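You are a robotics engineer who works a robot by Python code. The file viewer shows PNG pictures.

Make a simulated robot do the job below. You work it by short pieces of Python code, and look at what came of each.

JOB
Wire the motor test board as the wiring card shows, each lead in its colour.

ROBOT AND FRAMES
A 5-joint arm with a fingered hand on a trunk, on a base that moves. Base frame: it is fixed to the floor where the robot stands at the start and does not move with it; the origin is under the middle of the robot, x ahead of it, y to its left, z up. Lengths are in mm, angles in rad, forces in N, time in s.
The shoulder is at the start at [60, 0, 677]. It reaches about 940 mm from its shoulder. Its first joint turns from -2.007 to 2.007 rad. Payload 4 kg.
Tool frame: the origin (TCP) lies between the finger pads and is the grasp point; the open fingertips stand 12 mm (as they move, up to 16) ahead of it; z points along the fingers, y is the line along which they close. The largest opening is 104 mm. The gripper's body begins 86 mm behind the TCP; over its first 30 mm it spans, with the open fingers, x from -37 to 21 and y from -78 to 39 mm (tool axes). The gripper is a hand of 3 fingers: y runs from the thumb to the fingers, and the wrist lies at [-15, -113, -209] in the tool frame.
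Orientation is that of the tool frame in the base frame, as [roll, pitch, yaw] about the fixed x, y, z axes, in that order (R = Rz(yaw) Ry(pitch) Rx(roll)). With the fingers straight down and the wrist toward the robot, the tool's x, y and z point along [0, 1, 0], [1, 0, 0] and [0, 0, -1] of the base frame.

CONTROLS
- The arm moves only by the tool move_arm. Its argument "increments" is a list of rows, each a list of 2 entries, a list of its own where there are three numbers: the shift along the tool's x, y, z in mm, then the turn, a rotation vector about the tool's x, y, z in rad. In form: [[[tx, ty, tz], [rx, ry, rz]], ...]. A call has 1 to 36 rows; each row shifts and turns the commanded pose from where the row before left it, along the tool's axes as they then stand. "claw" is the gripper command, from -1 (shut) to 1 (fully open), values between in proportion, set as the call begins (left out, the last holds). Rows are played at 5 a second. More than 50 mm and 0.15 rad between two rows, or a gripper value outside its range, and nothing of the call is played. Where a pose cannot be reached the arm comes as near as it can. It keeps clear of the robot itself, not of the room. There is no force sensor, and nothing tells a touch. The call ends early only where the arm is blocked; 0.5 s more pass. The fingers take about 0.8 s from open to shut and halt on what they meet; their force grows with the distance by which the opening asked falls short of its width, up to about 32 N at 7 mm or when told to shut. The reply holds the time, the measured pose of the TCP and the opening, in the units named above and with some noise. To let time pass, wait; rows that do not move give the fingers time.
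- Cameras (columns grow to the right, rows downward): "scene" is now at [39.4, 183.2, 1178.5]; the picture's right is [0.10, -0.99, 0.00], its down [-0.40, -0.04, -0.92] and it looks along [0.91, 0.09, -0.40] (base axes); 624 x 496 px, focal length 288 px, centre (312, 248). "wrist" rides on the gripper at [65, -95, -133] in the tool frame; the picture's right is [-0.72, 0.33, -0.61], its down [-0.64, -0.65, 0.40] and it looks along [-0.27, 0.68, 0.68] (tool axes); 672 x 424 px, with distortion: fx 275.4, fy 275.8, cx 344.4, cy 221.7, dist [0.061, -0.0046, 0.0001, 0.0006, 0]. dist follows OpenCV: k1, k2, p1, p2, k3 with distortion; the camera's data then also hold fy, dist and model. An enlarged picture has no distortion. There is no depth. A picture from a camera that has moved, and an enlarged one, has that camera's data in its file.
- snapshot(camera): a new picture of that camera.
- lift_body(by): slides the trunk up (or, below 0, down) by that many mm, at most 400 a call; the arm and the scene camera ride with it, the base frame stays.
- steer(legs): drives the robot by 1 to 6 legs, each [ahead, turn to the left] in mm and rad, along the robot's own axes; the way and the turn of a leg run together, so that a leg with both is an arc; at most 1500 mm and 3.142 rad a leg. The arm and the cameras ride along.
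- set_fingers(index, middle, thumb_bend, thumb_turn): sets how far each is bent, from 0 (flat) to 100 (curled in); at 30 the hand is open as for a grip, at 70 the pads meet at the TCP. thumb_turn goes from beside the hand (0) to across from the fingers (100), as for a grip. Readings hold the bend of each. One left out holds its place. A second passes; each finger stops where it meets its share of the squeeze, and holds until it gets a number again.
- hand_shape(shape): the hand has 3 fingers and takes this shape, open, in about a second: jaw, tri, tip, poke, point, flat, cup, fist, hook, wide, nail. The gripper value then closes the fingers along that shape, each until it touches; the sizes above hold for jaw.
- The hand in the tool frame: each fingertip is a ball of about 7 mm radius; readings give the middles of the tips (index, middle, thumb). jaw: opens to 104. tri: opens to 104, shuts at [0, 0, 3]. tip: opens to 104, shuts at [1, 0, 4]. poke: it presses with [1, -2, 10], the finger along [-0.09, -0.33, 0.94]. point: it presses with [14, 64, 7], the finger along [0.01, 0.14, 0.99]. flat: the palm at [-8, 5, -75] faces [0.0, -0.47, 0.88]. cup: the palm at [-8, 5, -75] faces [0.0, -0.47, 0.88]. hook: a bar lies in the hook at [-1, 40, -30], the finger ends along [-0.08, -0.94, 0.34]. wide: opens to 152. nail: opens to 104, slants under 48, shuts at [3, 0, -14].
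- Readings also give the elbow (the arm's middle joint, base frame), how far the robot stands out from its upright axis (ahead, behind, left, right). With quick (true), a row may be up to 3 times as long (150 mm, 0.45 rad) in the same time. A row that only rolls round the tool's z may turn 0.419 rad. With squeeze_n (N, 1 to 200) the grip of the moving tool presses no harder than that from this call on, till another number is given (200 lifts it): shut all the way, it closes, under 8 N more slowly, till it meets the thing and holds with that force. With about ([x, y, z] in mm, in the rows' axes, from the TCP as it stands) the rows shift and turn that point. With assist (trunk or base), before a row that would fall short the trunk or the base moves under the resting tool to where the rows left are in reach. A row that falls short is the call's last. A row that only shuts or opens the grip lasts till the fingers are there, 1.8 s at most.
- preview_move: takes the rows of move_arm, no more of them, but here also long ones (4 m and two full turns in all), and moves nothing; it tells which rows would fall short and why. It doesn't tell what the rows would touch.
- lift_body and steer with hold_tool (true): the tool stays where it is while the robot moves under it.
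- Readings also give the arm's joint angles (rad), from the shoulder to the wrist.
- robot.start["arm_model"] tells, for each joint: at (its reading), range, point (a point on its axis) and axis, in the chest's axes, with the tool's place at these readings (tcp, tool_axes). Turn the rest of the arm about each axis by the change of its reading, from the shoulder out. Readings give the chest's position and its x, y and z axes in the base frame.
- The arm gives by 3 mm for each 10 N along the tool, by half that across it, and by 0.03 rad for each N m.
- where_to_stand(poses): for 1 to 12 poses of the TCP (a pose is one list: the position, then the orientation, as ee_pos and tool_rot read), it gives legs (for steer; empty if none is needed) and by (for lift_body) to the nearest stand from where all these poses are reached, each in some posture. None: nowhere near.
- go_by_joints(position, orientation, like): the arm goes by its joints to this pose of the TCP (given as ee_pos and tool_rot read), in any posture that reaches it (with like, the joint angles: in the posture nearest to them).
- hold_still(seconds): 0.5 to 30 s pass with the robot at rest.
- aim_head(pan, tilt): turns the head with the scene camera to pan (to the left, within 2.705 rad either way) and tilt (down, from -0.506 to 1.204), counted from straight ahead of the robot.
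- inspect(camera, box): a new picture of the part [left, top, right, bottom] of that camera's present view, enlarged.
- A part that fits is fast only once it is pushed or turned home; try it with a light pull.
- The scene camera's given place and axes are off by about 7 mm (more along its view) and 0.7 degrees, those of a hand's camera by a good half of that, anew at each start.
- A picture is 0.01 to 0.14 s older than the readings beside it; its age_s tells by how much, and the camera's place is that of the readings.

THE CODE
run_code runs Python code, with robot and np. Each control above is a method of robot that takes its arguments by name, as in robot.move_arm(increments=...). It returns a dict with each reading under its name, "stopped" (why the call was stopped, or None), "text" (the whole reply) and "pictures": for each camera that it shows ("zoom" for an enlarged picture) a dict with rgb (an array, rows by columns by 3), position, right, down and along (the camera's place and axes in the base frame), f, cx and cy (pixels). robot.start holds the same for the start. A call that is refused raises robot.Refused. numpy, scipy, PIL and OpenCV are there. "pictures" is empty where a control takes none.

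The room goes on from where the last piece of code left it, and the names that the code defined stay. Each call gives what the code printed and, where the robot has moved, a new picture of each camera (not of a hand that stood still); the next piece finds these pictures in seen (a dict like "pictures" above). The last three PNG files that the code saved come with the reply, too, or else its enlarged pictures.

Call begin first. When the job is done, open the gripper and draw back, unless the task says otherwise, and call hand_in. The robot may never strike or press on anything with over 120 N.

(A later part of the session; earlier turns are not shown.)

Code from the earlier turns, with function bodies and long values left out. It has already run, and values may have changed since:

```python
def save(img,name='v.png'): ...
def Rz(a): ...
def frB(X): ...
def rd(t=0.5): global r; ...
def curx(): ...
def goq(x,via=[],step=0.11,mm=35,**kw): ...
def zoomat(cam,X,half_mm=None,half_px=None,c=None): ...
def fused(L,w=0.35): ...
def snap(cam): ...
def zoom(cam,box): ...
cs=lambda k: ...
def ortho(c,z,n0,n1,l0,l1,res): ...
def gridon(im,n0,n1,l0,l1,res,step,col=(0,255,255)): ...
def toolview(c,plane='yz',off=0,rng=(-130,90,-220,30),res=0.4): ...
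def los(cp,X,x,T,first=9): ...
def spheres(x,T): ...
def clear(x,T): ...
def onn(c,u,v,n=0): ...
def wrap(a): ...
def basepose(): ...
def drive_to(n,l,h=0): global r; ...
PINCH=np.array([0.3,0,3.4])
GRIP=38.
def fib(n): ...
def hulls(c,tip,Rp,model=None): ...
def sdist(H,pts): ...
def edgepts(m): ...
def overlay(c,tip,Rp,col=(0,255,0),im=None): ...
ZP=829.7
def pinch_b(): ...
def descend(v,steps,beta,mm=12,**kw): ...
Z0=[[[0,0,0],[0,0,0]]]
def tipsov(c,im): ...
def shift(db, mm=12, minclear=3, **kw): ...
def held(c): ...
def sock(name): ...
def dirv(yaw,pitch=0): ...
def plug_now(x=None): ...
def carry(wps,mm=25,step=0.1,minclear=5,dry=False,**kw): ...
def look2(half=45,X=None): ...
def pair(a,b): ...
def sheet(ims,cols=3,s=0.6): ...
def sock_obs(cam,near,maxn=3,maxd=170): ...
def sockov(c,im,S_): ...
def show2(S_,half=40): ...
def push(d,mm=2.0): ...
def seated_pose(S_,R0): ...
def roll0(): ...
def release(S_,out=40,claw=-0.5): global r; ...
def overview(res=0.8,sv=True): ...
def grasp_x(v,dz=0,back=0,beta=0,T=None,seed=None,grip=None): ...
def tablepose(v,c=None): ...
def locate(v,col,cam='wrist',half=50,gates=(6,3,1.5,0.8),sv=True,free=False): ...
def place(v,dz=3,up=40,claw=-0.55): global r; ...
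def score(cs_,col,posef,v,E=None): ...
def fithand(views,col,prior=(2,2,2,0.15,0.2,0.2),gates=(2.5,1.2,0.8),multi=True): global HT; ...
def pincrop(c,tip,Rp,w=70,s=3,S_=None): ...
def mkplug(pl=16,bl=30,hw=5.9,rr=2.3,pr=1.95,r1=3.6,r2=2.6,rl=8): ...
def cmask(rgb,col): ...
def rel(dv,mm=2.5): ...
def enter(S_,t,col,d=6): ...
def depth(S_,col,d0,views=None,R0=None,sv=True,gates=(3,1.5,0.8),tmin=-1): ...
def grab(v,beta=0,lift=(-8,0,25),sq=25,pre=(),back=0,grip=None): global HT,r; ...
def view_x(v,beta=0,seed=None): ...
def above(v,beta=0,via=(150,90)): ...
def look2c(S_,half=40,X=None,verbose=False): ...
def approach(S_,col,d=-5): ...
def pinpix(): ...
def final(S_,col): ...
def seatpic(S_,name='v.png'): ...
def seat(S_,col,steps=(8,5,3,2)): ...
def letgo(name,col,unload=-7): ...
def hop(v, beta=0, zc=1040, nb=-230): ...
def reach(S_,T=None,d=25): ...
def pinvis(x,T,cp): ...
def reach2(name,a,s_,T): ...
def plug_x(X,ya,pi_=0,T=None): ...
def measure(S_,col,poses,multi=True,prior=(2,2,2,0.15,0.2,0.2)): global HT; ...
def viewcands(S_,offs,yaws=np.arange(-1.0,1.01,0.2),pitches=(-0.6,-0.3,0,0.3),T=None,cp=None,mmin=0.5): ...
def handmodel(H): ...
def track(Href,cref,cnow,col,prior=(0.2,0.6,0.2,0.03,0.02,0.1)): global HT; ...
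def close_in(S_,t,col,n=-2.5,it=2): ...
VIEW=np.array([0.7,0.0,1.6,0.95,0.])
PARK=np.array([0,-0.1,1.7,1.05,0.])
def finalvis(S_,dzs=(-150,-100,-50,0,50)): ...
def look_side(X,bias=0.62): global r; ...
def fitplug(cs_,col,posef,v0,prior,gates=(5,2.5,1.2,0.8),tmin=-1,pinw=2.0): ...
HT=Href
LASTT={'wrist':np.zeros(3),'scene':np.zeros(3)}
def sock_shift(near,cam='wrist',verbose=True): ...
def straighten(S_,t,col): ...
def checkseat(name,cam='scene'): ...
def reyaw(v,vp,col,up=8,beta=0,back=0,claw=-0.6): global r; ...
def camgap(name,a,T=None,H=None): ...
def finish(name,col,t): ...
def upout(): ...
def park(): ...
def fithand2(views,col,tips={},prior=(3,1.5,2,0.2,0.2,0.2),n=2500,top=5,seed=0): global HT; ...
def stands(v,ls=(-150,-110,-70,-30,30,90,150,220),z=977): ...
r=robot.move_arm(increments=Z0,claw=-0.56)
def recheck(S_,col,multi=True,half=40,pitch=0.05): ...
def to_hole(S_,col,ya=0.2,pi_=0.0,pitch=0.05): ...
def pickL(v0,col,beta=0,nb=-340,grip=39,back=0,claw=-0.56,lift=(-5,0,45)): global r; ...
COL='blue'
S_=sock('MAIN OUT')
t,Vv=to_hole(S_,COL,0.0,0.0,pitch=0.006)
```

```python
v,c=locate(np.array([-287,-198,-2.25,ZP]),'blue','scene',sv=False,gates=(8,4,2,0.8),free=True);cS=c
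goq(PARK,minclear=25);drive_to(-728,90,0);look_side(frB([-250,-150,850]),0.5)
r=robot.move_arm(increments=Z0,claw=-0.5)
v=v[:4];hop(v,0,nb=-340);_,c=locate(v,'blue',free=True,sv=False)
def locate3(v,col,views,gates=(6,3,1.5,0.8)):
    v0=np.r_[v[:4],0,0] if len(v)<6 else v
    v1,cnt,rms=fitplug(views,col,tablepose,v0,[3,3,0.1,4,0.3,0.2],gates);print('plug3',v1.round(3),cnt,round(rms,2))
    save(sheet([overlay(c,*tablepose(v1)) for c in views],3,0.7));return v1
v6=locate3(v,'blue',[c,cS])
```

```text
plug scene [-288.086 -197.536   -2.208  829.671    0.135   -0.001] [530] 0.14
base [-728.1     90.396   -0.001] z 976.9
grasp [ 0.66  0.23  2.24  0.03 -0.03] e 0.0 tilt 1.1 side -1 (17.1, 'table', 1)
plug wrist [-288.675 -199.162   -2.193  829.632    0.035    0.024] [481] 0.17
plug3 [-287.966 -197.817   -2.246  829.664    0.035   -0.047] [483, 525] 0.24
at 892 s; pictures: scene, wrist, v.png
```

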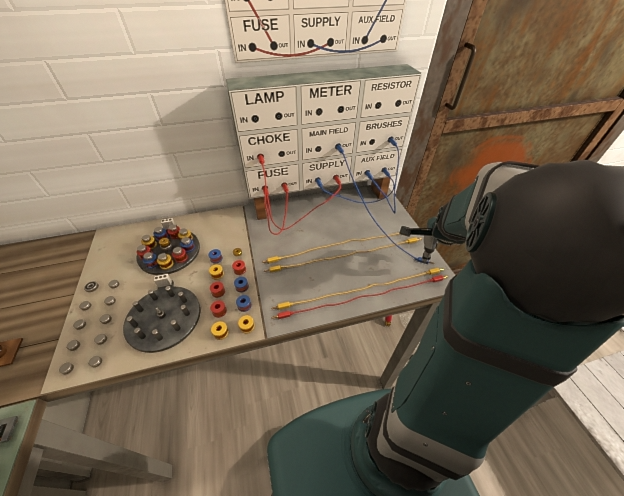

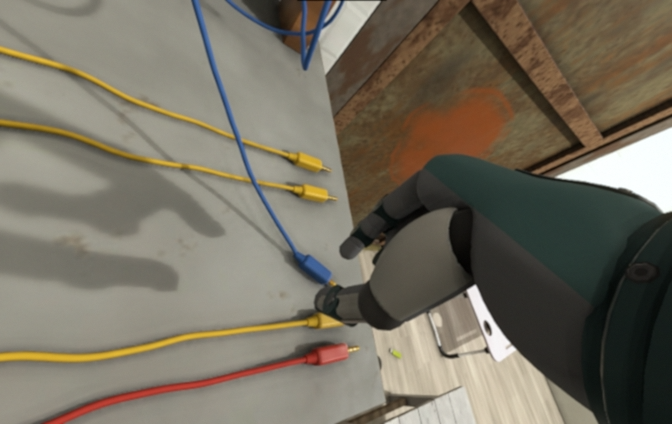

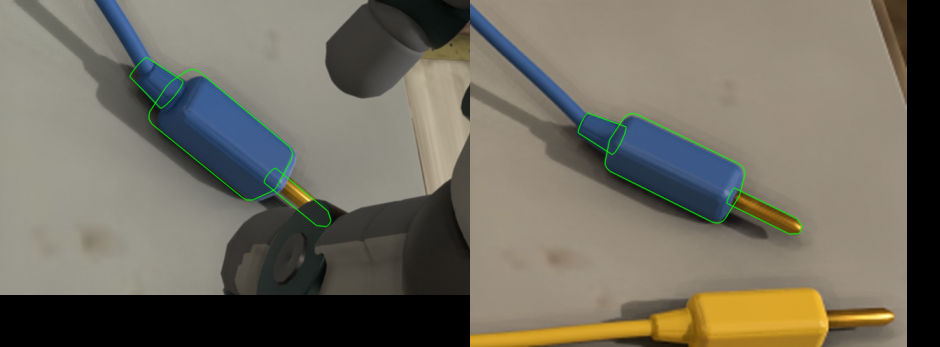

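```python
v=np.array([-288.2,-198.3,-2.21,ZP]);grab(v,0,lift=(0,0,15),sq=18,grip=37)
vp=np.array([-268,-130,-1.4,ZP]);print(grasp_x(vp)[2:])
descend(vp,[(20,10),(5,0)],0,mm=10)
r=robot.move_arm(increments=Z0,claw=-0.5);rd()
descend(vp,[(28,0)],0);goq(view_x(vp),minclear=5)
c=zoomat('wrist',frB([vp[0],vp[1],ZP]),half_mm=70)
def findplug(c,v0,col,span=18,yaw=0.9):
    E=[edgepts(cmask(c['rgb'],col))[::3]];rng=np.random.default_rng(1)
    cand=[np.array(v0[:4])+np.r_[rng.uniform(-span,span,2),rng.uniform(-yaw,yaw),0] for _ in range(2500)]
    def sc2(v):
        tip,Rp=tablepose(v);k=((tip-30*Rp[:,0]-c['position'])@c['along'])/c['f'];d=sdist(hulls(c,tip,Rp),E[0])*k;return np.exp(-(d/1.5)**2).sum()
    s=np.array([sc2(v) for v in cand]);best=None
    for i in np.argsort(-s)[:6]:
        v,cnt,rms=fitplug([c],col,tablepose,cand[i],[3,3,0.2,0.01],(4,2,0.8));q=score([c],col,tablepose,v,E)
        if best is None or q>best[0]: best=(q,v,cnt,rms)
    print('found',best[1].round(3),best[2],round(best[3],2),'tilt',np.round(grasp_x(best[1])[1:],1));save(overlay(c,*tablepose(best[1])));return best[1]
v=findplug(c,vp,'blue')
```

```text
pinch [-282.5 -192.8  838.2] err [2.1 0.7 1.1] ee err [1.9 0.5 1.2]
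pinch [-285.3 -193.7  833.8] err [-0.7 -0.3  0.7] ee err [-0.5 -0.1 -0. ]
shut 6.0 [3.6, 7.9, 2.9] [-0.7, -11.8, 2.5] [-285.7 -193.8  833.1]
lifted 5.9 axis [-1.     0.002  0.021]
(32.87831060193546, -1)
pinch [-269.9 -123.5  836.6] err [-0.7 -0.4 -1.5] ee err [-0.8 -0.4 -1.9]
pinch [-269.5 -124.1  861.2] err [-0.3 -1.   0.1] ee err [-0.8 -1.6  0.3]
found [-272.71  -128.921   -2.011  829.7  ] [326] 0.16 tilt [ 0.   3.3 -1. ]
at 908 s; pictures: scene, wrist, v.png
```

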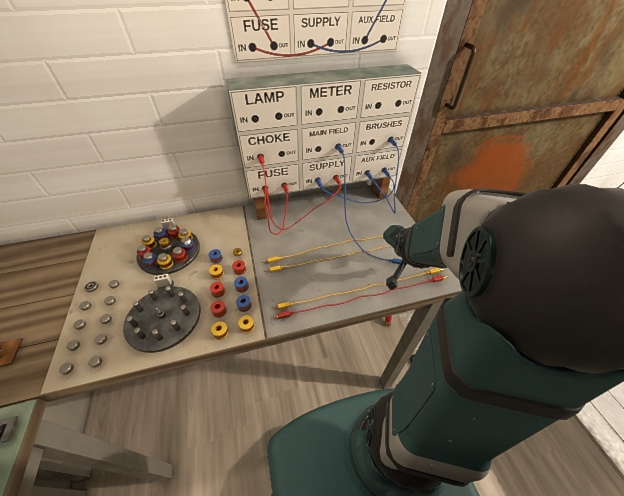

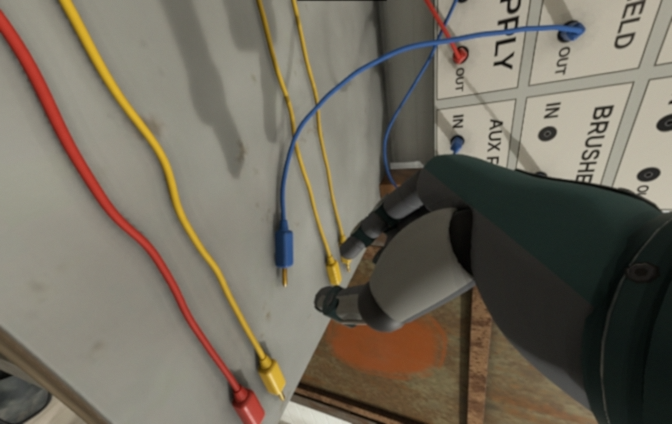

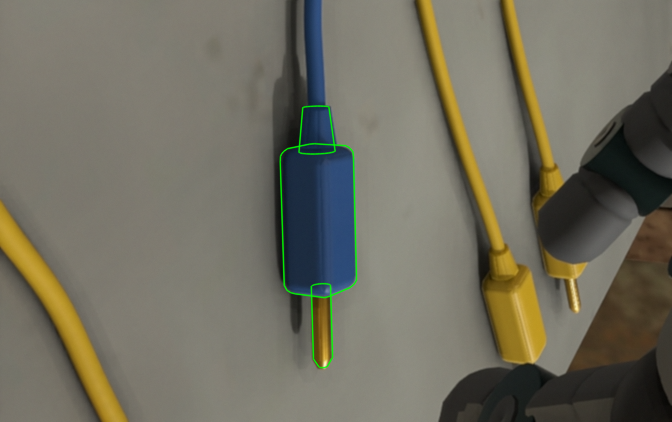

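```python
def retilt(v,vp,col,sq=7,grip=38.5,press=-1.8,up=14):
    global r,HT
    grab(v[:4],0,lift=(0,0,up),sq=sq,grip=grip)
    print('new tilt',grasp_x(vp)[2:])
    descend(vp,[(up,0),(6,0)],0,mm=8,grip=grip)
    descend(vp,[(press,0)],0,mm=1.5,grip=grip)
    r=robot.move_arm(increments=Z0*3,claw=-1,squeeze_n=25);rd()
    p0,R0=fused(r);tip,Rp=tablepose(vp[:4]);t_,R_=R0.T@(tip-p0),R0.T@Rp
    t_[1]+=-1.0-(t_-GRIP*R_[:,0])[1];HT=(t_,R_)
    print('shut',r['width'],pinch_b().round(1));c=look2(45)[0]
    shift([-3,0,45],mm=8);print('lifted',r['width']);return c
goq(view_x(v),minclear=5);v,c=locate(v,'blue',sv=False)
vp=np.array([-270,-135,-1.36,ZP])
c0=retilt(v,vp,'blue')
Vv=list(look2(45));fithand2(Vv,'blue',n=1500,top=3)
save(sheet([overlay(c,*held(c)) for c in [c0]+Vv],3,0.7))
```

```text
plug wrist [-272.97  -128.539   -2.032  829.7  ] [464] 0.17
pinch [-268.9 -121.9  836.7] err [ 0.7 -0.1 -0.4] ee err [ 1.2 -0.7 -0.4]
pinch [-270.5 -121.7  833.5] err [-0.9  0.2  0.4] ee err [-1.4  0.8 -0.4]
shut 10.2 [1.3, 9.7, 3.8] [-0.3, -12.3, 2.5] [-270.5 -121.7  833.4]
lifted 10.2 axis [-0.999  0.001  0.042]
new tilt (36.74817211633697, -1)
pinch [-271.5 -127.3  839.4] err [0.1 0.3 0.3] ee err [-0.1  0.1  0.4]
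pinch [-271.4 -128.   833.3] err [ 0.2 -0.3  2. ] ee err [-0.6  0.3  2.2]
shut 2.0 [-271.  -127.5  833.9]
lifted 2.1
fit2 19.1 [-0.183  1.549  1.768 -0.079 -0.204 -0.15 ] [359, 0] 0.29 tip [-32.7  -4.7  21.4] axis [-0.899 -0.14   0.416] tilt 24.6 grip 37.8
at 926 s; pictures: scene, wrist, v.png
```

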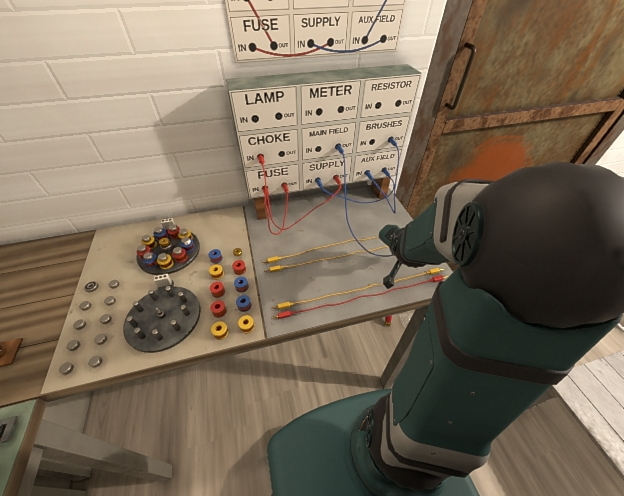

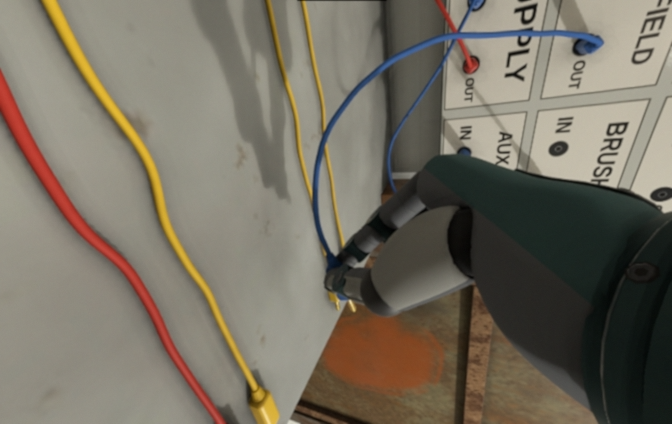

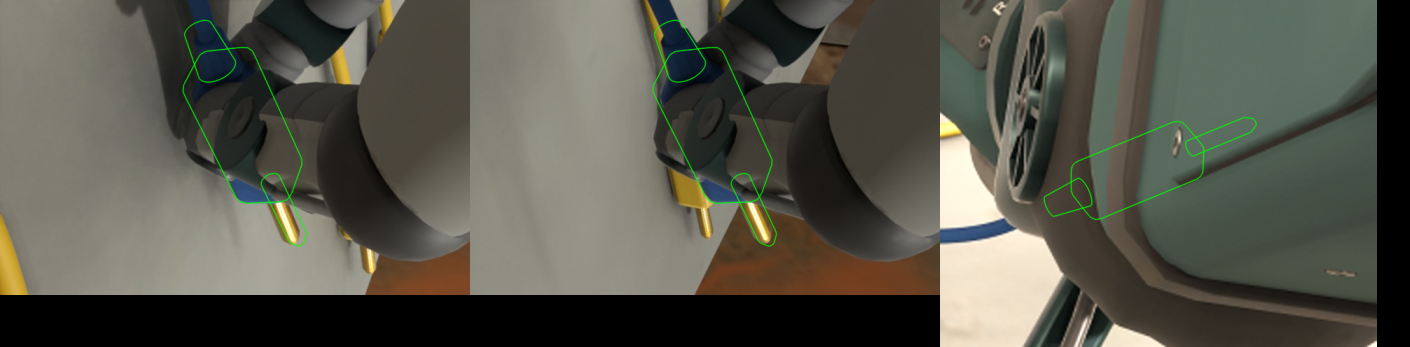

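```python
print(r['width'],r['fingertips'])
p0,ya,pi_=plug_now();print(p0,ya,pi_)
carry([([-225,-60,890],-0.6,-0.1)],mm=15);look_side(frB([-240,-40,890]),0.65)
Vv=list(look2(45));fithand2(Vv,'blue',n=2500,top=4)
save(pair(*[tipsov(c,overlay(c,*held(c))) for c in Vv]));print(r['width'],r['fingertips'])
```

```text
2.1 [[0.9, 6.0, 4.3], [-9.1, -1.7, -59.4], [0.9, -7.1, 1.8]]
[-271.536 -164.956  881.613] -1.5054205742415239 0.20894586439920768
fit2 21.0 [ 1.377 -1.162  0.797 -0.22  -0.083 -0.146] [289, 74] 0.24 tip [-34.9 -10.6  16.8] axis [-0.917 -0.26   0.302] tilt 17.5 grip 39.0
2.1 [[1.9, 6.3, 4.1], [-9.1, -1.7, -59.4], [0.9, -7.1, 1.8]]
at 931 s; pictures: scene, wrist, v.png
```

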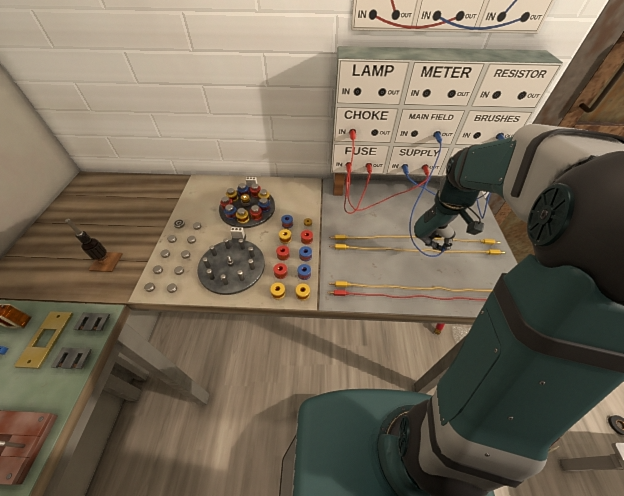

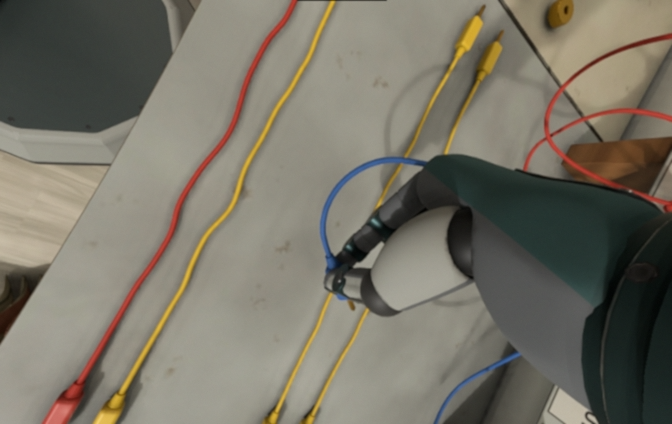

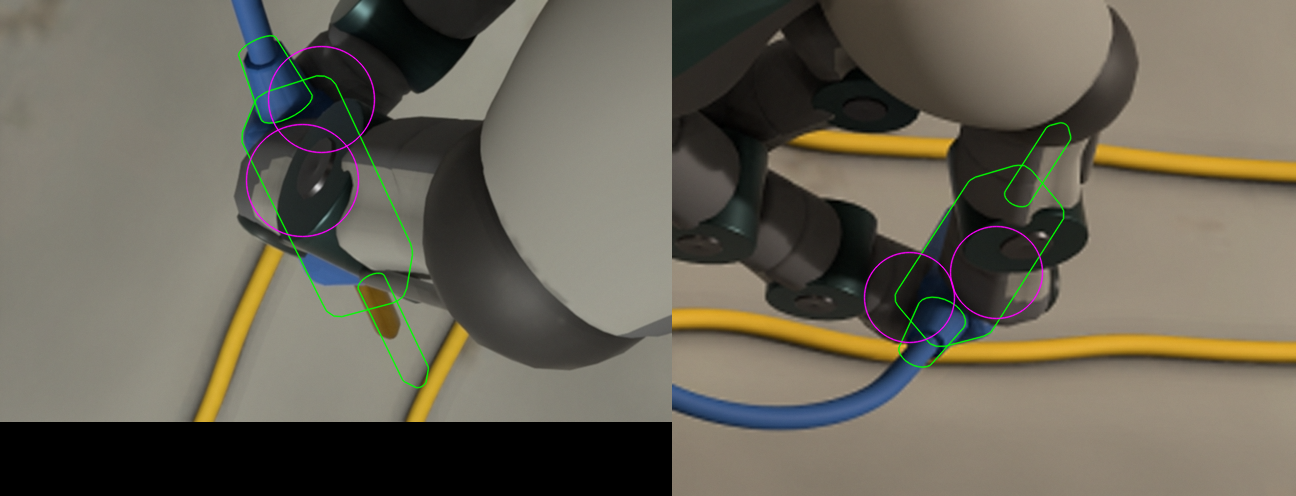

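```python
vp=np.array([-270,-132,-1.5,ZP])
descend(vp,[(35,0),(3,0)],0,mm=12)
r=robot.move_arm(increments=Z0,claw=-0.45);rd()
descend(vp,[(28,0)],0);goq(view_x(vp),minclear=5)
c=zoomat('wrist',frB([vp[0],vp[1],ZP]),half_mm=70);v=findplug(c,vp+[0,0,-0.4,0],'blue')
```

```text
pinch [-270.8 -125.8  837.1] err [-0.3 -0.8  1. ] ee err [-0.5 -1.   0.6]
pinch [-270.7 -124.6  859.6] err [-0.2  0.5 -1.5] ee err [-0.  -0.7 -0.8]
found [-274.834 -132.989   -1.919  829.7  ] [336] 0.18 tilt [ 0.   7.4 -1. ]
at 940 s; pictures: scene, wrist, v.png
```

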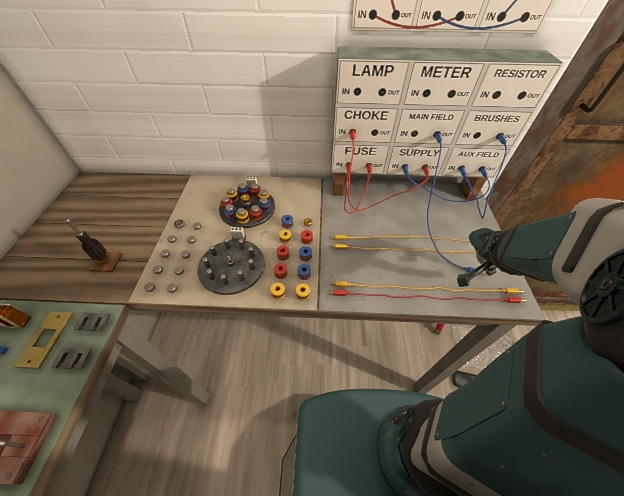

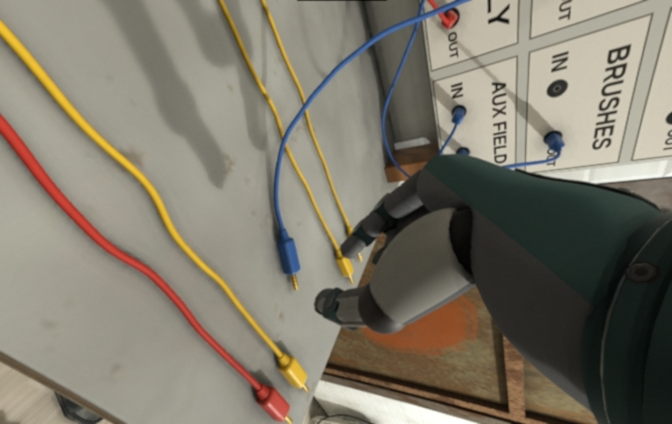

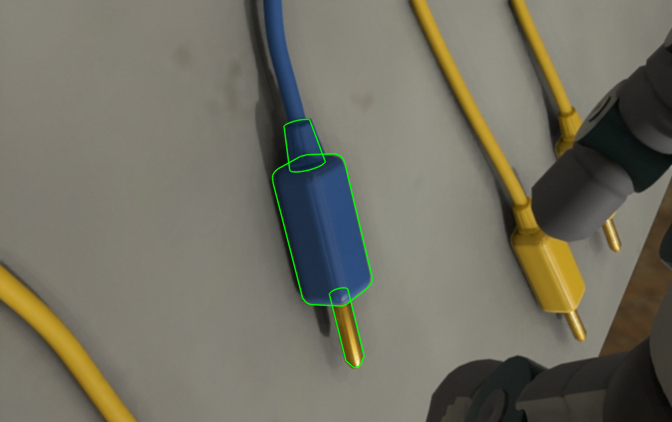

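```python
goq(view_x(v),minclear=5);v,c=locate(v,'blue',sv=False)
grab(v[:4],0,lift=(0,0,14),sq=7,grip=34);ims=[]
def wz(): p,R=fused(r);c=zoomat('wrist',p+R@PINCH,half_mm=45);return c
ims.append(wz())
vp=np.array([-270,-135,-1.36,ZP])
descend(vp,[(14,0),(9,0)],0,mm=8,grip=34);print(r['width']);ims.append(wz())
descend(vp,[(-1,0)],0,mm=1.5,grip=34);print(r['width'],r['fingertips']);ims.append(wz())
save(sheet([c['rgb'] for c in ims],3,0.7))
```

```text
plug wrist [-274.434 -133.019   -1.94   829.7  ] [492] 0.18
pinch [-274.3 -129.9  837.4] err [-1.   0.3  0.3] ee err [-1.3 -0.2  0.1]
pinch [-272.4 -130.6  833.8] err [ 0.9 -0.3  0.7] ee err [ 1.  -1.   1.2]
shut 10.3 [1.0, 9.6, 3.9] [-0.2, -12.0, 2.2] [-272.4 -130.6  833.8]
lifted 10.0 axis [-0.993 -0.002  0.122]
pinch [-270.7 -131.9  842.3] err [-0.1  0.1  0.2] ee err [-0.5 -0.6 -0.3]
9.9
pinch [-270.2 -132.4  833.1] err [ 0.4 -0.4  1. ] ee err [ 0.1 -1.6  0.3]
9.1 [[1.7, 6.9, 2.4], [-8.5, -2.3, -59.0], [1.3, -11.2, 2.2]]
at 955 s; pictures: scene, wrist, v.png
```

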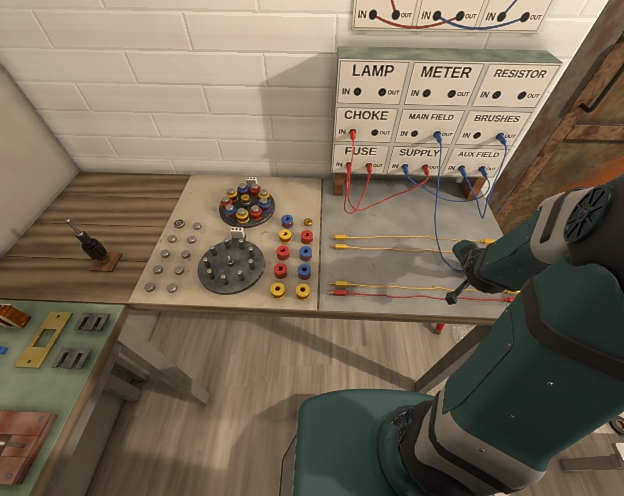

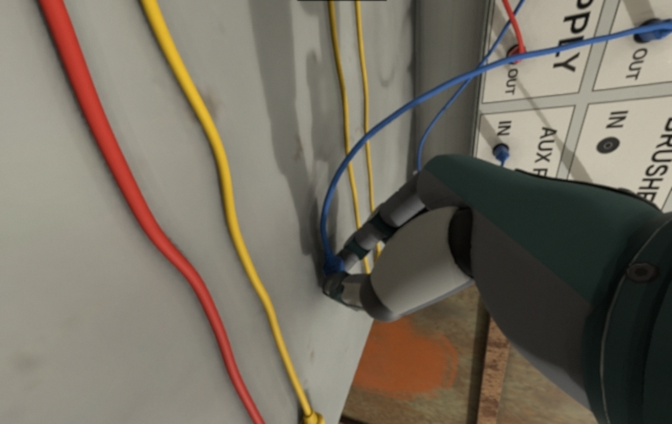

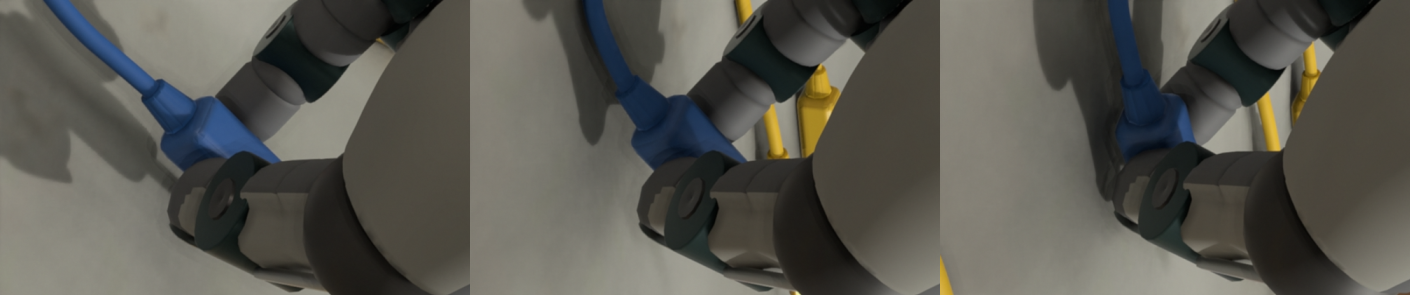

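```python
def regrip(vp,sq=20,lift=(-3,0,45)):
    global r,HT
    r=robot.move_arm(increments=Z0*3,claw=-1,squeeze_n=sq);rd()
    p0,R0=fused(r);tip,Rp=tablepose(vp[:4]);u=Rp[:,0];tip=p0+R0@PINCH+36*u;tip[2]=ZP+1;t_,R_=R0.T@(tip-p0),R0.T@Rp
    t_[1]+=-1.0-(t_-GRIP*R_[:,0])[1];HT=(t_,R_);print('shut',r['width'])
    shift(list(lift),mm=8);print('lifted',r['width'])
regrip(vp)
S_=sock('BRUSHES IN');COL='blue'
assert r['width']>3.5
carry([([-265,-120,980],-1.0,0),([-180,-110,1090],-0.5,0),(S_+[-40,0,20],-0.25,-0.1)]);look_side(frB(S_+[-30,0,0]),0.7)
LASTT['wrist']=np.array([0,-0.3,-0.3])
Vv=look2c(S_,45);fithand2(Vv,COL,n=2000,top=4);print(reach(S_),r['width']);finalvis(S_,(-100,0))
save(pair(*[sockov(c,overlay(c,*held(c)),S_) for c in Vv]))
```

```text
shut 6.0
lifted 5.7
  tw [ 0.1  0.5 -0.1] ts [-0.   0.3 -0.2]
fit2 23.2 [-2.723  0.285 -0.462  0.047 -0.015 -0.103] [260, 159] 0.25 tip [-24.5  -4.7  25.4] axis [-0.798 -0.104  0.593] tilt 36.4 grip 33.3
(array([ 0.27,  0.6 ,  1.02,  1.08, -2.37]), np.float64(0.01), (6.2, 'board', 7)) 5.3
 dz -100 -6.3 [-0.27 -0.08  0.96] (array([ 0.27,  0.74,  0.5 ,  1.47, -2.37]), np.float64(0.01), (6.2, 'board', 7))
 dz 0 -6.1 [-0.23  0.02  0.97] (array([ 0.27,  0.6 ,  1.02,  1.08, -2.37]), np.float64(0.01), (6.2, 'board', 7))
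at 966 s; pictures: scene, wrist, v.png
```

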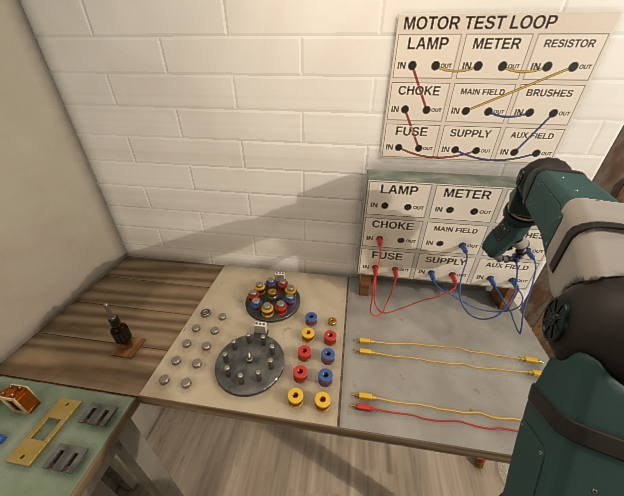

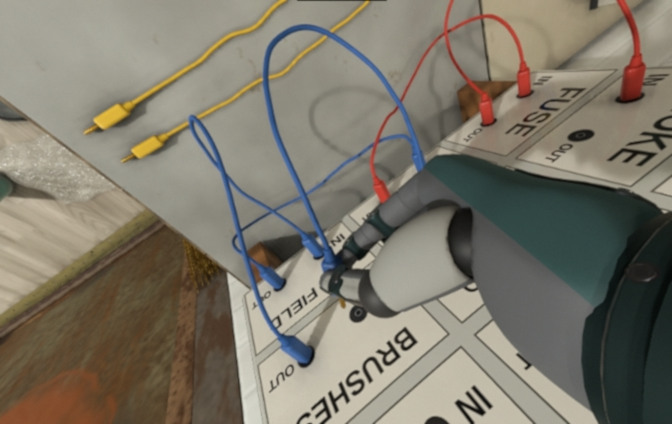

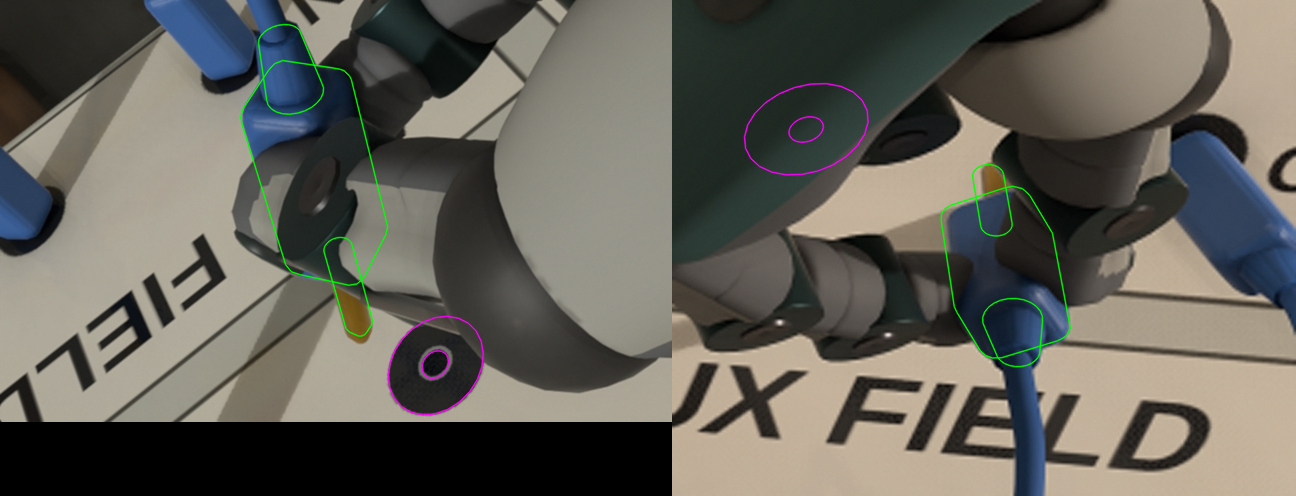

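```python
fithand2(Vv,COL,tips={0:np.array([360,341.])},prior=(2,1,1,0.15,0.08,0.08),top=4)
t,Vv=to_hole(S_,COL,-0.2,-0.03)
```

```text
fit2 21.7 [-1.754 -0.508  0.467 -0.068 -0.031 -0.047] [257, 204] 0.25 tip [-23.8  -6.8  22.9] axis [-0.811 -0.151  0.565] tilt 34.4 grip 31.6
  tw [-0.1  0.2 -0.3] ts [-0.   0.3 -0.2]
fit2 26.9 [ 2.834 -0.007  0.237 -0.089 -0.016  0.218] [238, 262] 0.23 tip [-26.5   1.1  24.5] axis [-0.819  0.067  0.57 ] tilt 34.8 grip 34.1
tip-sock [-4.3  4.9 -4.9] [-0.047 -0.191]
  tw [ 0.   0.3 -0.1] ts [-0.   0.2 -0.2]
fit2 26.3 [-0.869  1.233 -0.934  0.092  0.034 -0.054] [294, 130] 0.21 tip [-24.5  -0.   25.8] axis [-0.803  0.011  0.596] tilt 36.6 grip 33.3
tip-sock [-2.9 -1.3 -1.7] [-0.109 -0.172]
  tw [0.3 0.1 0.2] ts [-0.   0.2 -0.2]
fit [ 0.378 -0.151  0.018 -0.037 -0.008 -0.08 ] [302, 157] 0.22 tip [-25.1  -3.2  25.6] axis [-0.808 -0.069  0.585] tilt 35.8 cam front -150.8
tip-sock [-1.7 -2.2  3. ] [-0.155 -0.105]
  tw [-0.1  0.3 -0.2] ts [ 0.5  0.3 -0.4]
fit [-1.299 -1.13   0.657  0.037  0.    -0.037] [325, 221] 0.26 tip [-24.3  -5.6  24.1] axis [-0.806 -0.105  0.582] tilt 35.6 cam front -145.6
tip-sock [-3.5 -1.   2.5] [-0.179 -0.079]
at 974 s; pictures: scene, wrist, v.png
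```

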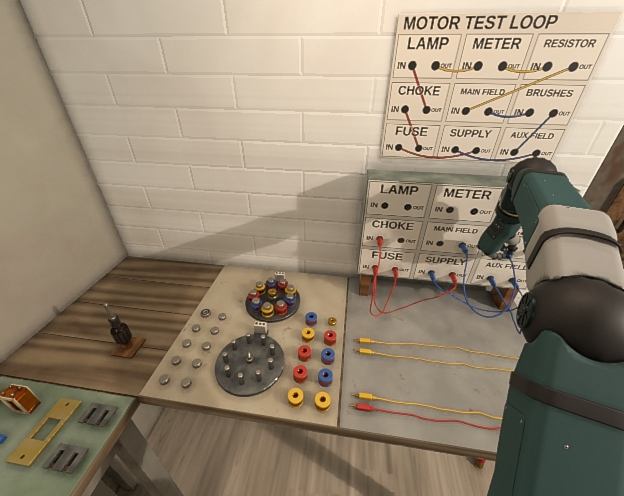

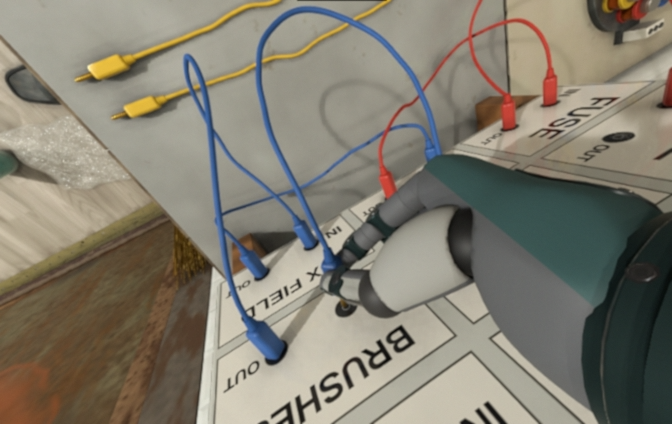

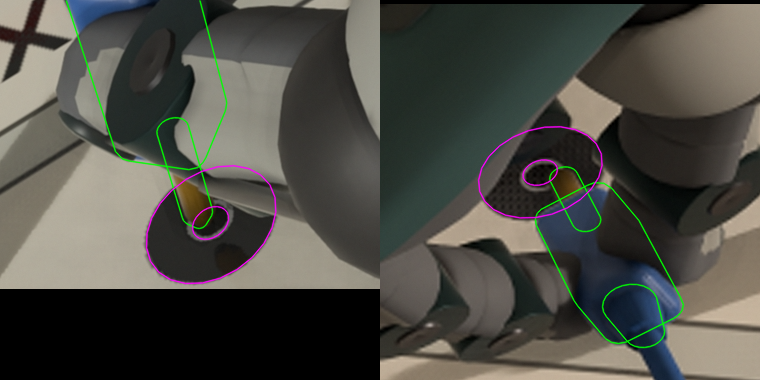

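```python
def nudge(S_,col,t,n=-1.2,tol=1.0,it=4):
    for k in range(it):
        off=plug_now()[0]-S_-t
        if k and np.hypot(*off[1:])<tol and off[0]>n-1.5: break
        rel(np.array([n,0,0])-off,mm=1.2);t,Vv=recheck(S_,col,multi=True,pitch=0.02)
    return t,Vv
t,Vv=nudge(S_,COL,t)
```

```text
tw [ 0.2 -0.2  0.2] ts [ 0.3  0.2 -0.4]
fit2 25.4 [ 2.255 -0.153  0.493 -0.114 -0.004  0.25 ] [213, 229] 0.28 tip [-25.9   3.5  25.4] axis [-0.792  0.144  0.593] tilt 36.4 grip 34.3
tip-sock [ 0.2  5.9 -6.4] [-0.015 -0.27 ]
  tw [-0.1 -0.7 -0.1] ts [ 0.2  0.2 -0.3]
fit2 19.1 [-0.884  2.266 -0.293  0.123  0.009 -0.165] [206, 127] 0.23 tip [-25.   -0.7  25.3] axis [-0.803 -0.021  0.596] tilt 36.6 grip 33.4
tip-sock [-1.5 -2.3  2.2] [-0.131 -0.148]
wrist [] shift [-0.07 -0.68 -0.1 ]
  tw [-0.1 -0.7 -0.1] ts [ 0.1  0.2 -0.3]
fit2 12.7 [-1.693  1.264 -0.38   0.15   0.005 -0.122] [191, 94] 0.25 tip [-22.8  -4.   24.8] axis [-0.788 -0.142  0.599] tilt 36.8 grip 31.6
tip-sock [-4.2 -2.2  2.3] [-0.223 -0.069]
  tw [-0.1 -0.3 -0.2] ts [ 0.1  0.2 -0.2]
fit2 30.4 [ 1.678 -1.825  0.294  0.013 -0.007 -0.062] [337, 219] 0.24 tip [-23.6  -8.4  25.4] axis [-0.779 -0.204  0.593] tilt 36.4 grip 33.4
tip-sock [-0.5 -4.2  3.8] [-0.267 -0.022]
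at 984 s; pictures: scene, wrist, v.png
```

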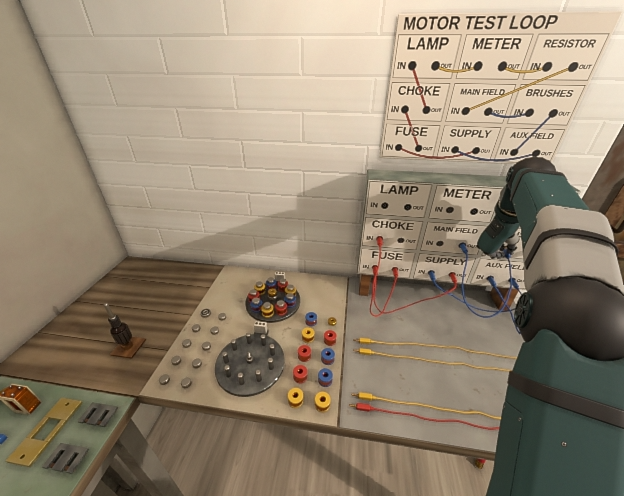

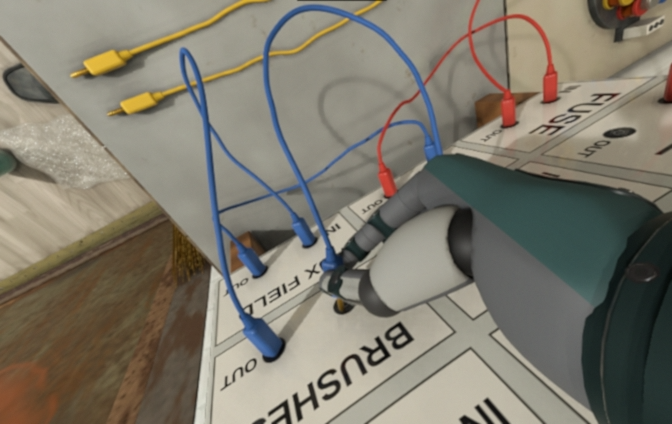

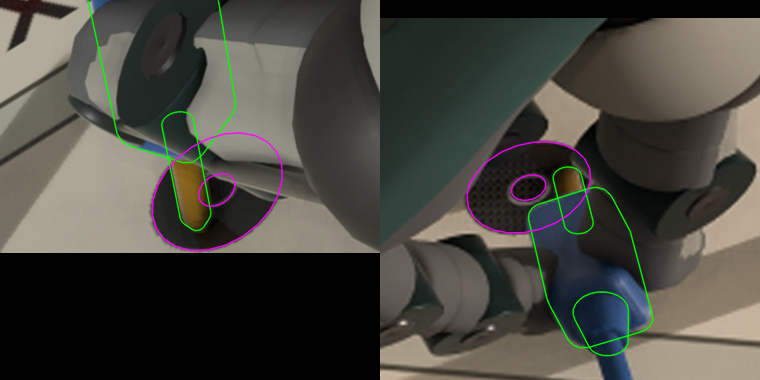

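```python
import inspect as _i
Vv=look2c(S_,40)
print(r['width'],r['fingertips'],curx())
save(np.hstack([c['rgb'] for c in Vv]) if Vv[0]['rgb'].shape[0]==Vv[1]['rgb'].shape[0] else Vv[0]['rgb'],'a.png')
save(np.hstack([pincrop(c,*held(c),w=190,s=2,S_=S_) for c in Vv]),'b.png')
print([c['rgb'].shape for c in Vv])
```

```text
tw [-0.1 -0.2 -0.2] ts [ 0.1  0.2 -0.2]
5.0 [[0.4, 6.3, 2.7], [-8.5, -2.3, -59.0], [3.1, -9.9, 2.2]] [ 0.264  0.632  0.918  1.255 -2.157]
[(422, 672, 3), (496, 624, 3)]
at 984 s; pictures: a.png, b.png
```

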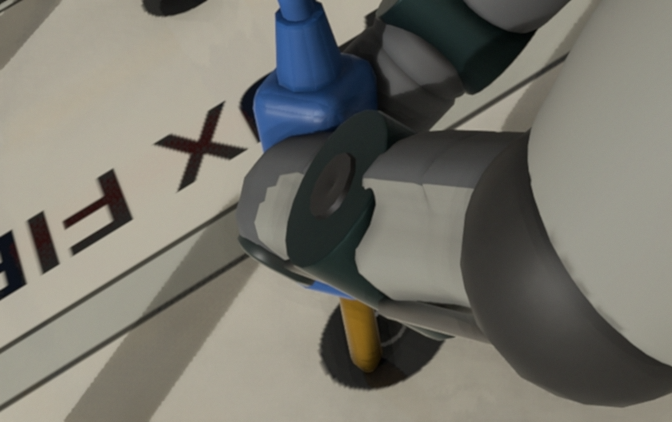

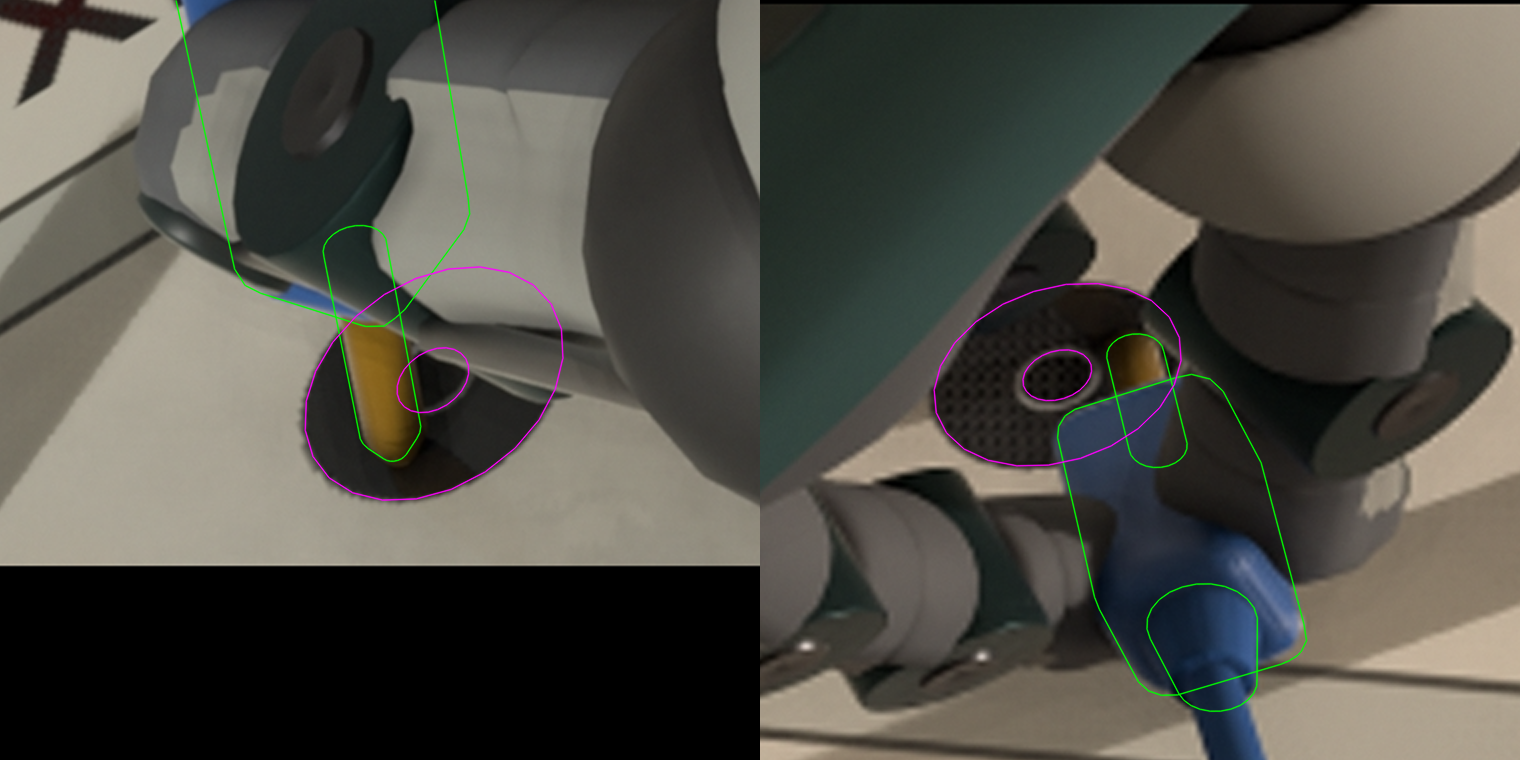

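```python
print(plug_now(), plug_now(curx()))
rel(np.array([-4.,0,0]),mm=1.3)
t,Vv=recheck(S_,COL,multi=True,pitch=0.04)
print(r['width'],r['fingertips'])
save(np.hstack([pincrop(c,*held(c),w=190,s=2,S_=S_) for c in Vv]),'a.png')
```

```text
(array([  -0.635, -135.813, 1049.975]), -0.2666848079669161, -0.02161190607429232) (array([  -0.493, -135.866, 1049.964]), -0.26758707658166936, -0.021747364293975762)
  tw [ 0.2 -0.2  0.2] ts [ 0.   0.2 -0.3]
fit2 29.0 [-1.438 -0.28   0.271 -0.096  0.016 -0.112] [346, 183] 0.22 tip [-21.1 -12.5  24.4] axis [-0.74  -0.31   0.597] tilt 36.6 grip 32.3
tip-sock [-5.3 -7.   5.5] [-0.36   0.041]
4.7 [[1.3, 5.3, 3.1], [-8.5, -2.3, -59.0], [-2.6, -9.4, 2.3]]
at 987 s; pictures: scene, wrist, v.png, a.png
```

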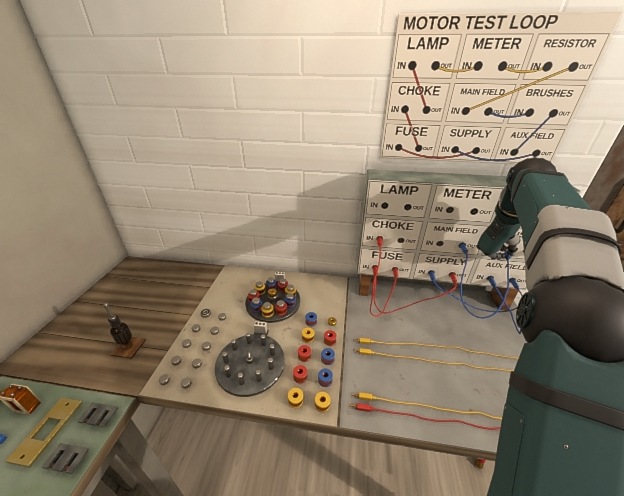

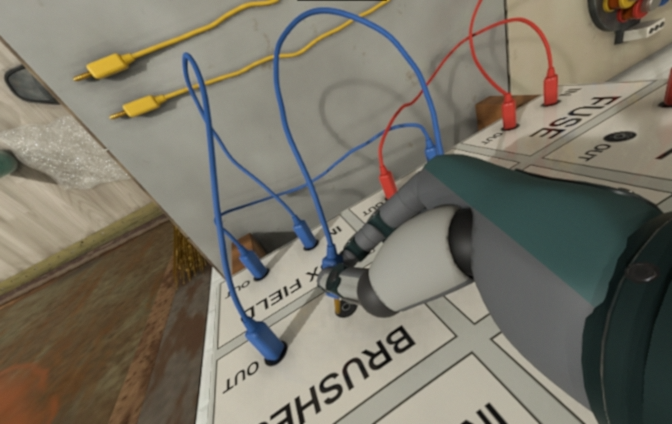

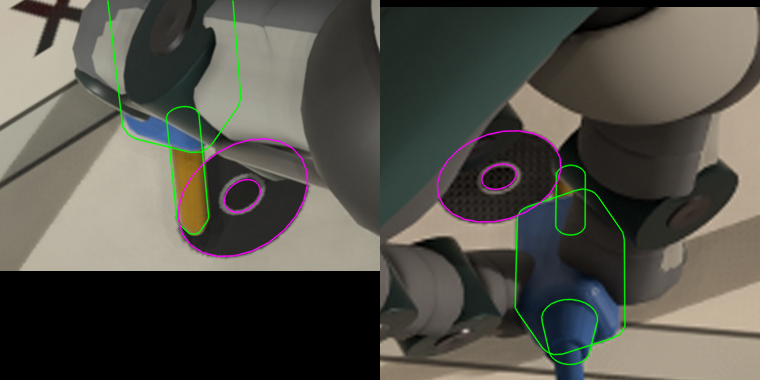

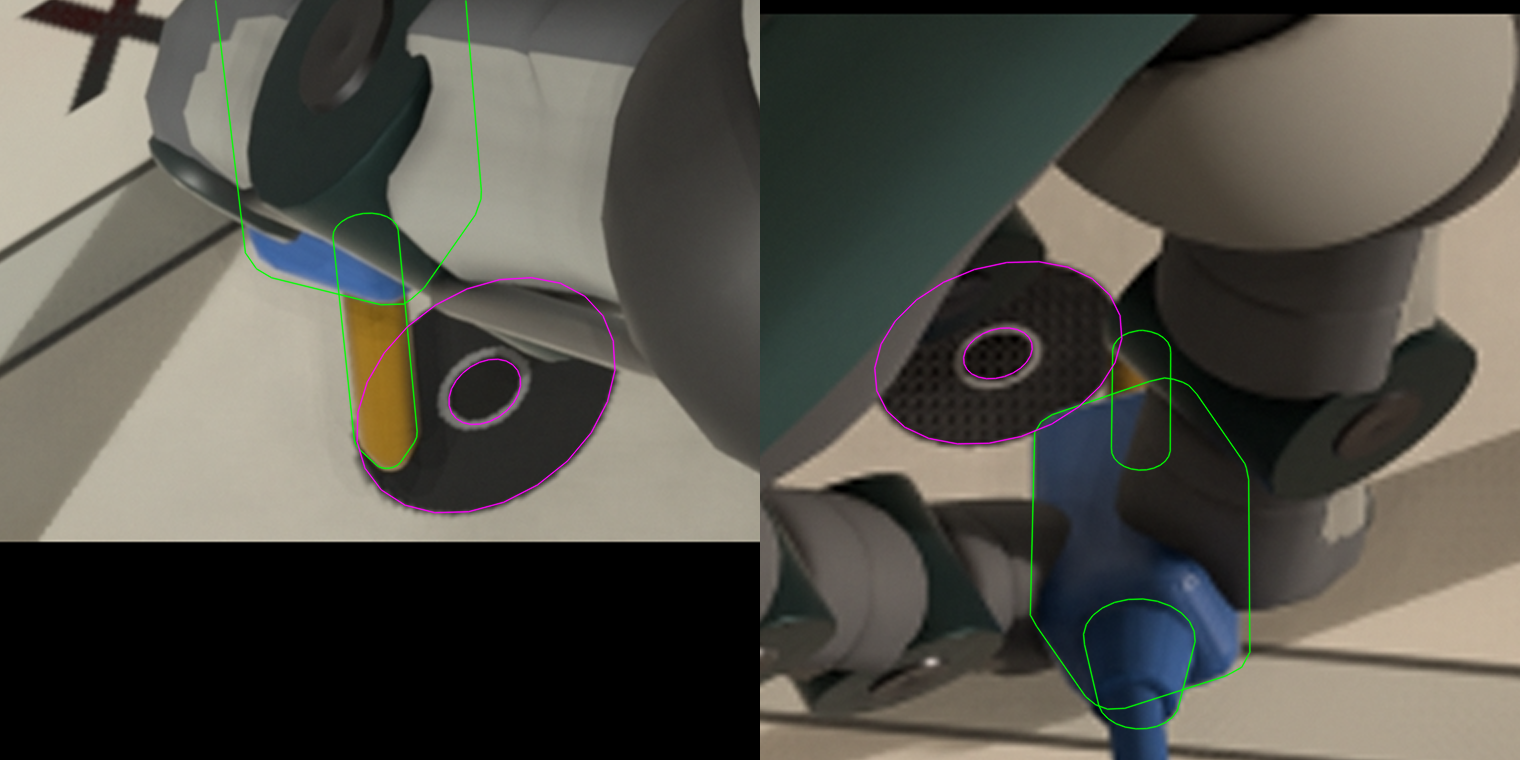

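```python
for k in range(6):
    rd(0.5);print(r['width'],r['fingertips'][0],r['fingertips'][2],{k:v for k,v in r.items() if 'bend' in k or 'finger' in k.lower() and k!='fingertips'})
print(r.keys());print(r['text'])
t,Vv=recheck(S_,COL,multi=True,pitch=0.04)
```

```text
4.4 [2.8, 5.2, 2.7] [-5.6, -9.0, 0.4] {'bend': [71.0, 100.0, 67.0, 100.0]}
4.2 [2.8, 5.2, 2.7] [-5.6, -9.0, 0.4] {'bend': [71.0, 100.0, 67.0, 100.0]}
4.2 [2.0, 5.5, 3.1] [6.5, -9.9, 1.2] {'bend': [71.0, 100.0, 67.0, 99.0]}
4.7 [0.8, 6.2, 3.3] [10.3, -7.9, 1.4] {'bend': [70.0, 100.0, 68.0, 97.0]}
5.2 [2.3, 7.0, 4.4] [2.0, -8.8, 1.9] {'bend': [70.0, 100.0, 67.0, 100.0]}
5.6 [2.0, 5.8, 3.5] [-4.4, -8.9, 0.9] {'bend': [71.0, 100.0, 67.0, 100.0]}
dict_keys(['stopped', 'text', 't', 'ee_pos', 'tool_rot', 'width', 'shape', 'bend', 'fingertips', 'joint angles', 'elbow', 'trunk travel left (down, up)', 'robot x, y, heading', 'stands out', 'chest position', 'chest axes', 'head pan, tilt', 'pictures'])
t: 991.0
ee_pos: [871.0, 132.9, 1052.6]
tool_rot: [-2.306, 0.279, -2.49]
width: 5.6
shape: tip
bend: [71.0, 100.0, 67.0, 100.0]
fingertips: [[2.0, 5.8, 3.5], [-8.5, -2.3, -59.0], [-4.4, -8.9, 0.9]]
joint angles: [0.264, 0.618, 0.0, 0.942, 0.0, 1.244, -2.159]
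elbow: [430.2, 155.7, 1231.7]
trunk travel left (down, up): [-490.0, 500.0]
robot x, y, heading: [144.1, 127.2, 0.299]
stands out: [711.0, 286.0, 326.0, 326.0]
chest position: [145.5, 129.0, 976.9]
chest axes: [[0.955, 0.2966, -0.0001], [-0.2966, 0.955, 0.0], [0.0001, 0.0, 1.0]]
head pan, tilt: [0.148, 0.574]
  tw [ 0.2 -0.2  0.2] ts [ 0.   0.2 -0.3]
fit2 11.8 [-0.519  1.484  1.172 -0.03   0.02   0.133] [212, 19] 0.26 tip [-22.5  -6.   24.6] axis [-0.757 -0.181  0.628] tilt 38.9 grip 31.7
tip-sock [-4.2 -2.2  1.2] [-0.28  -0.067]
at 991 s; pictures: scene, wrist, v.png
```

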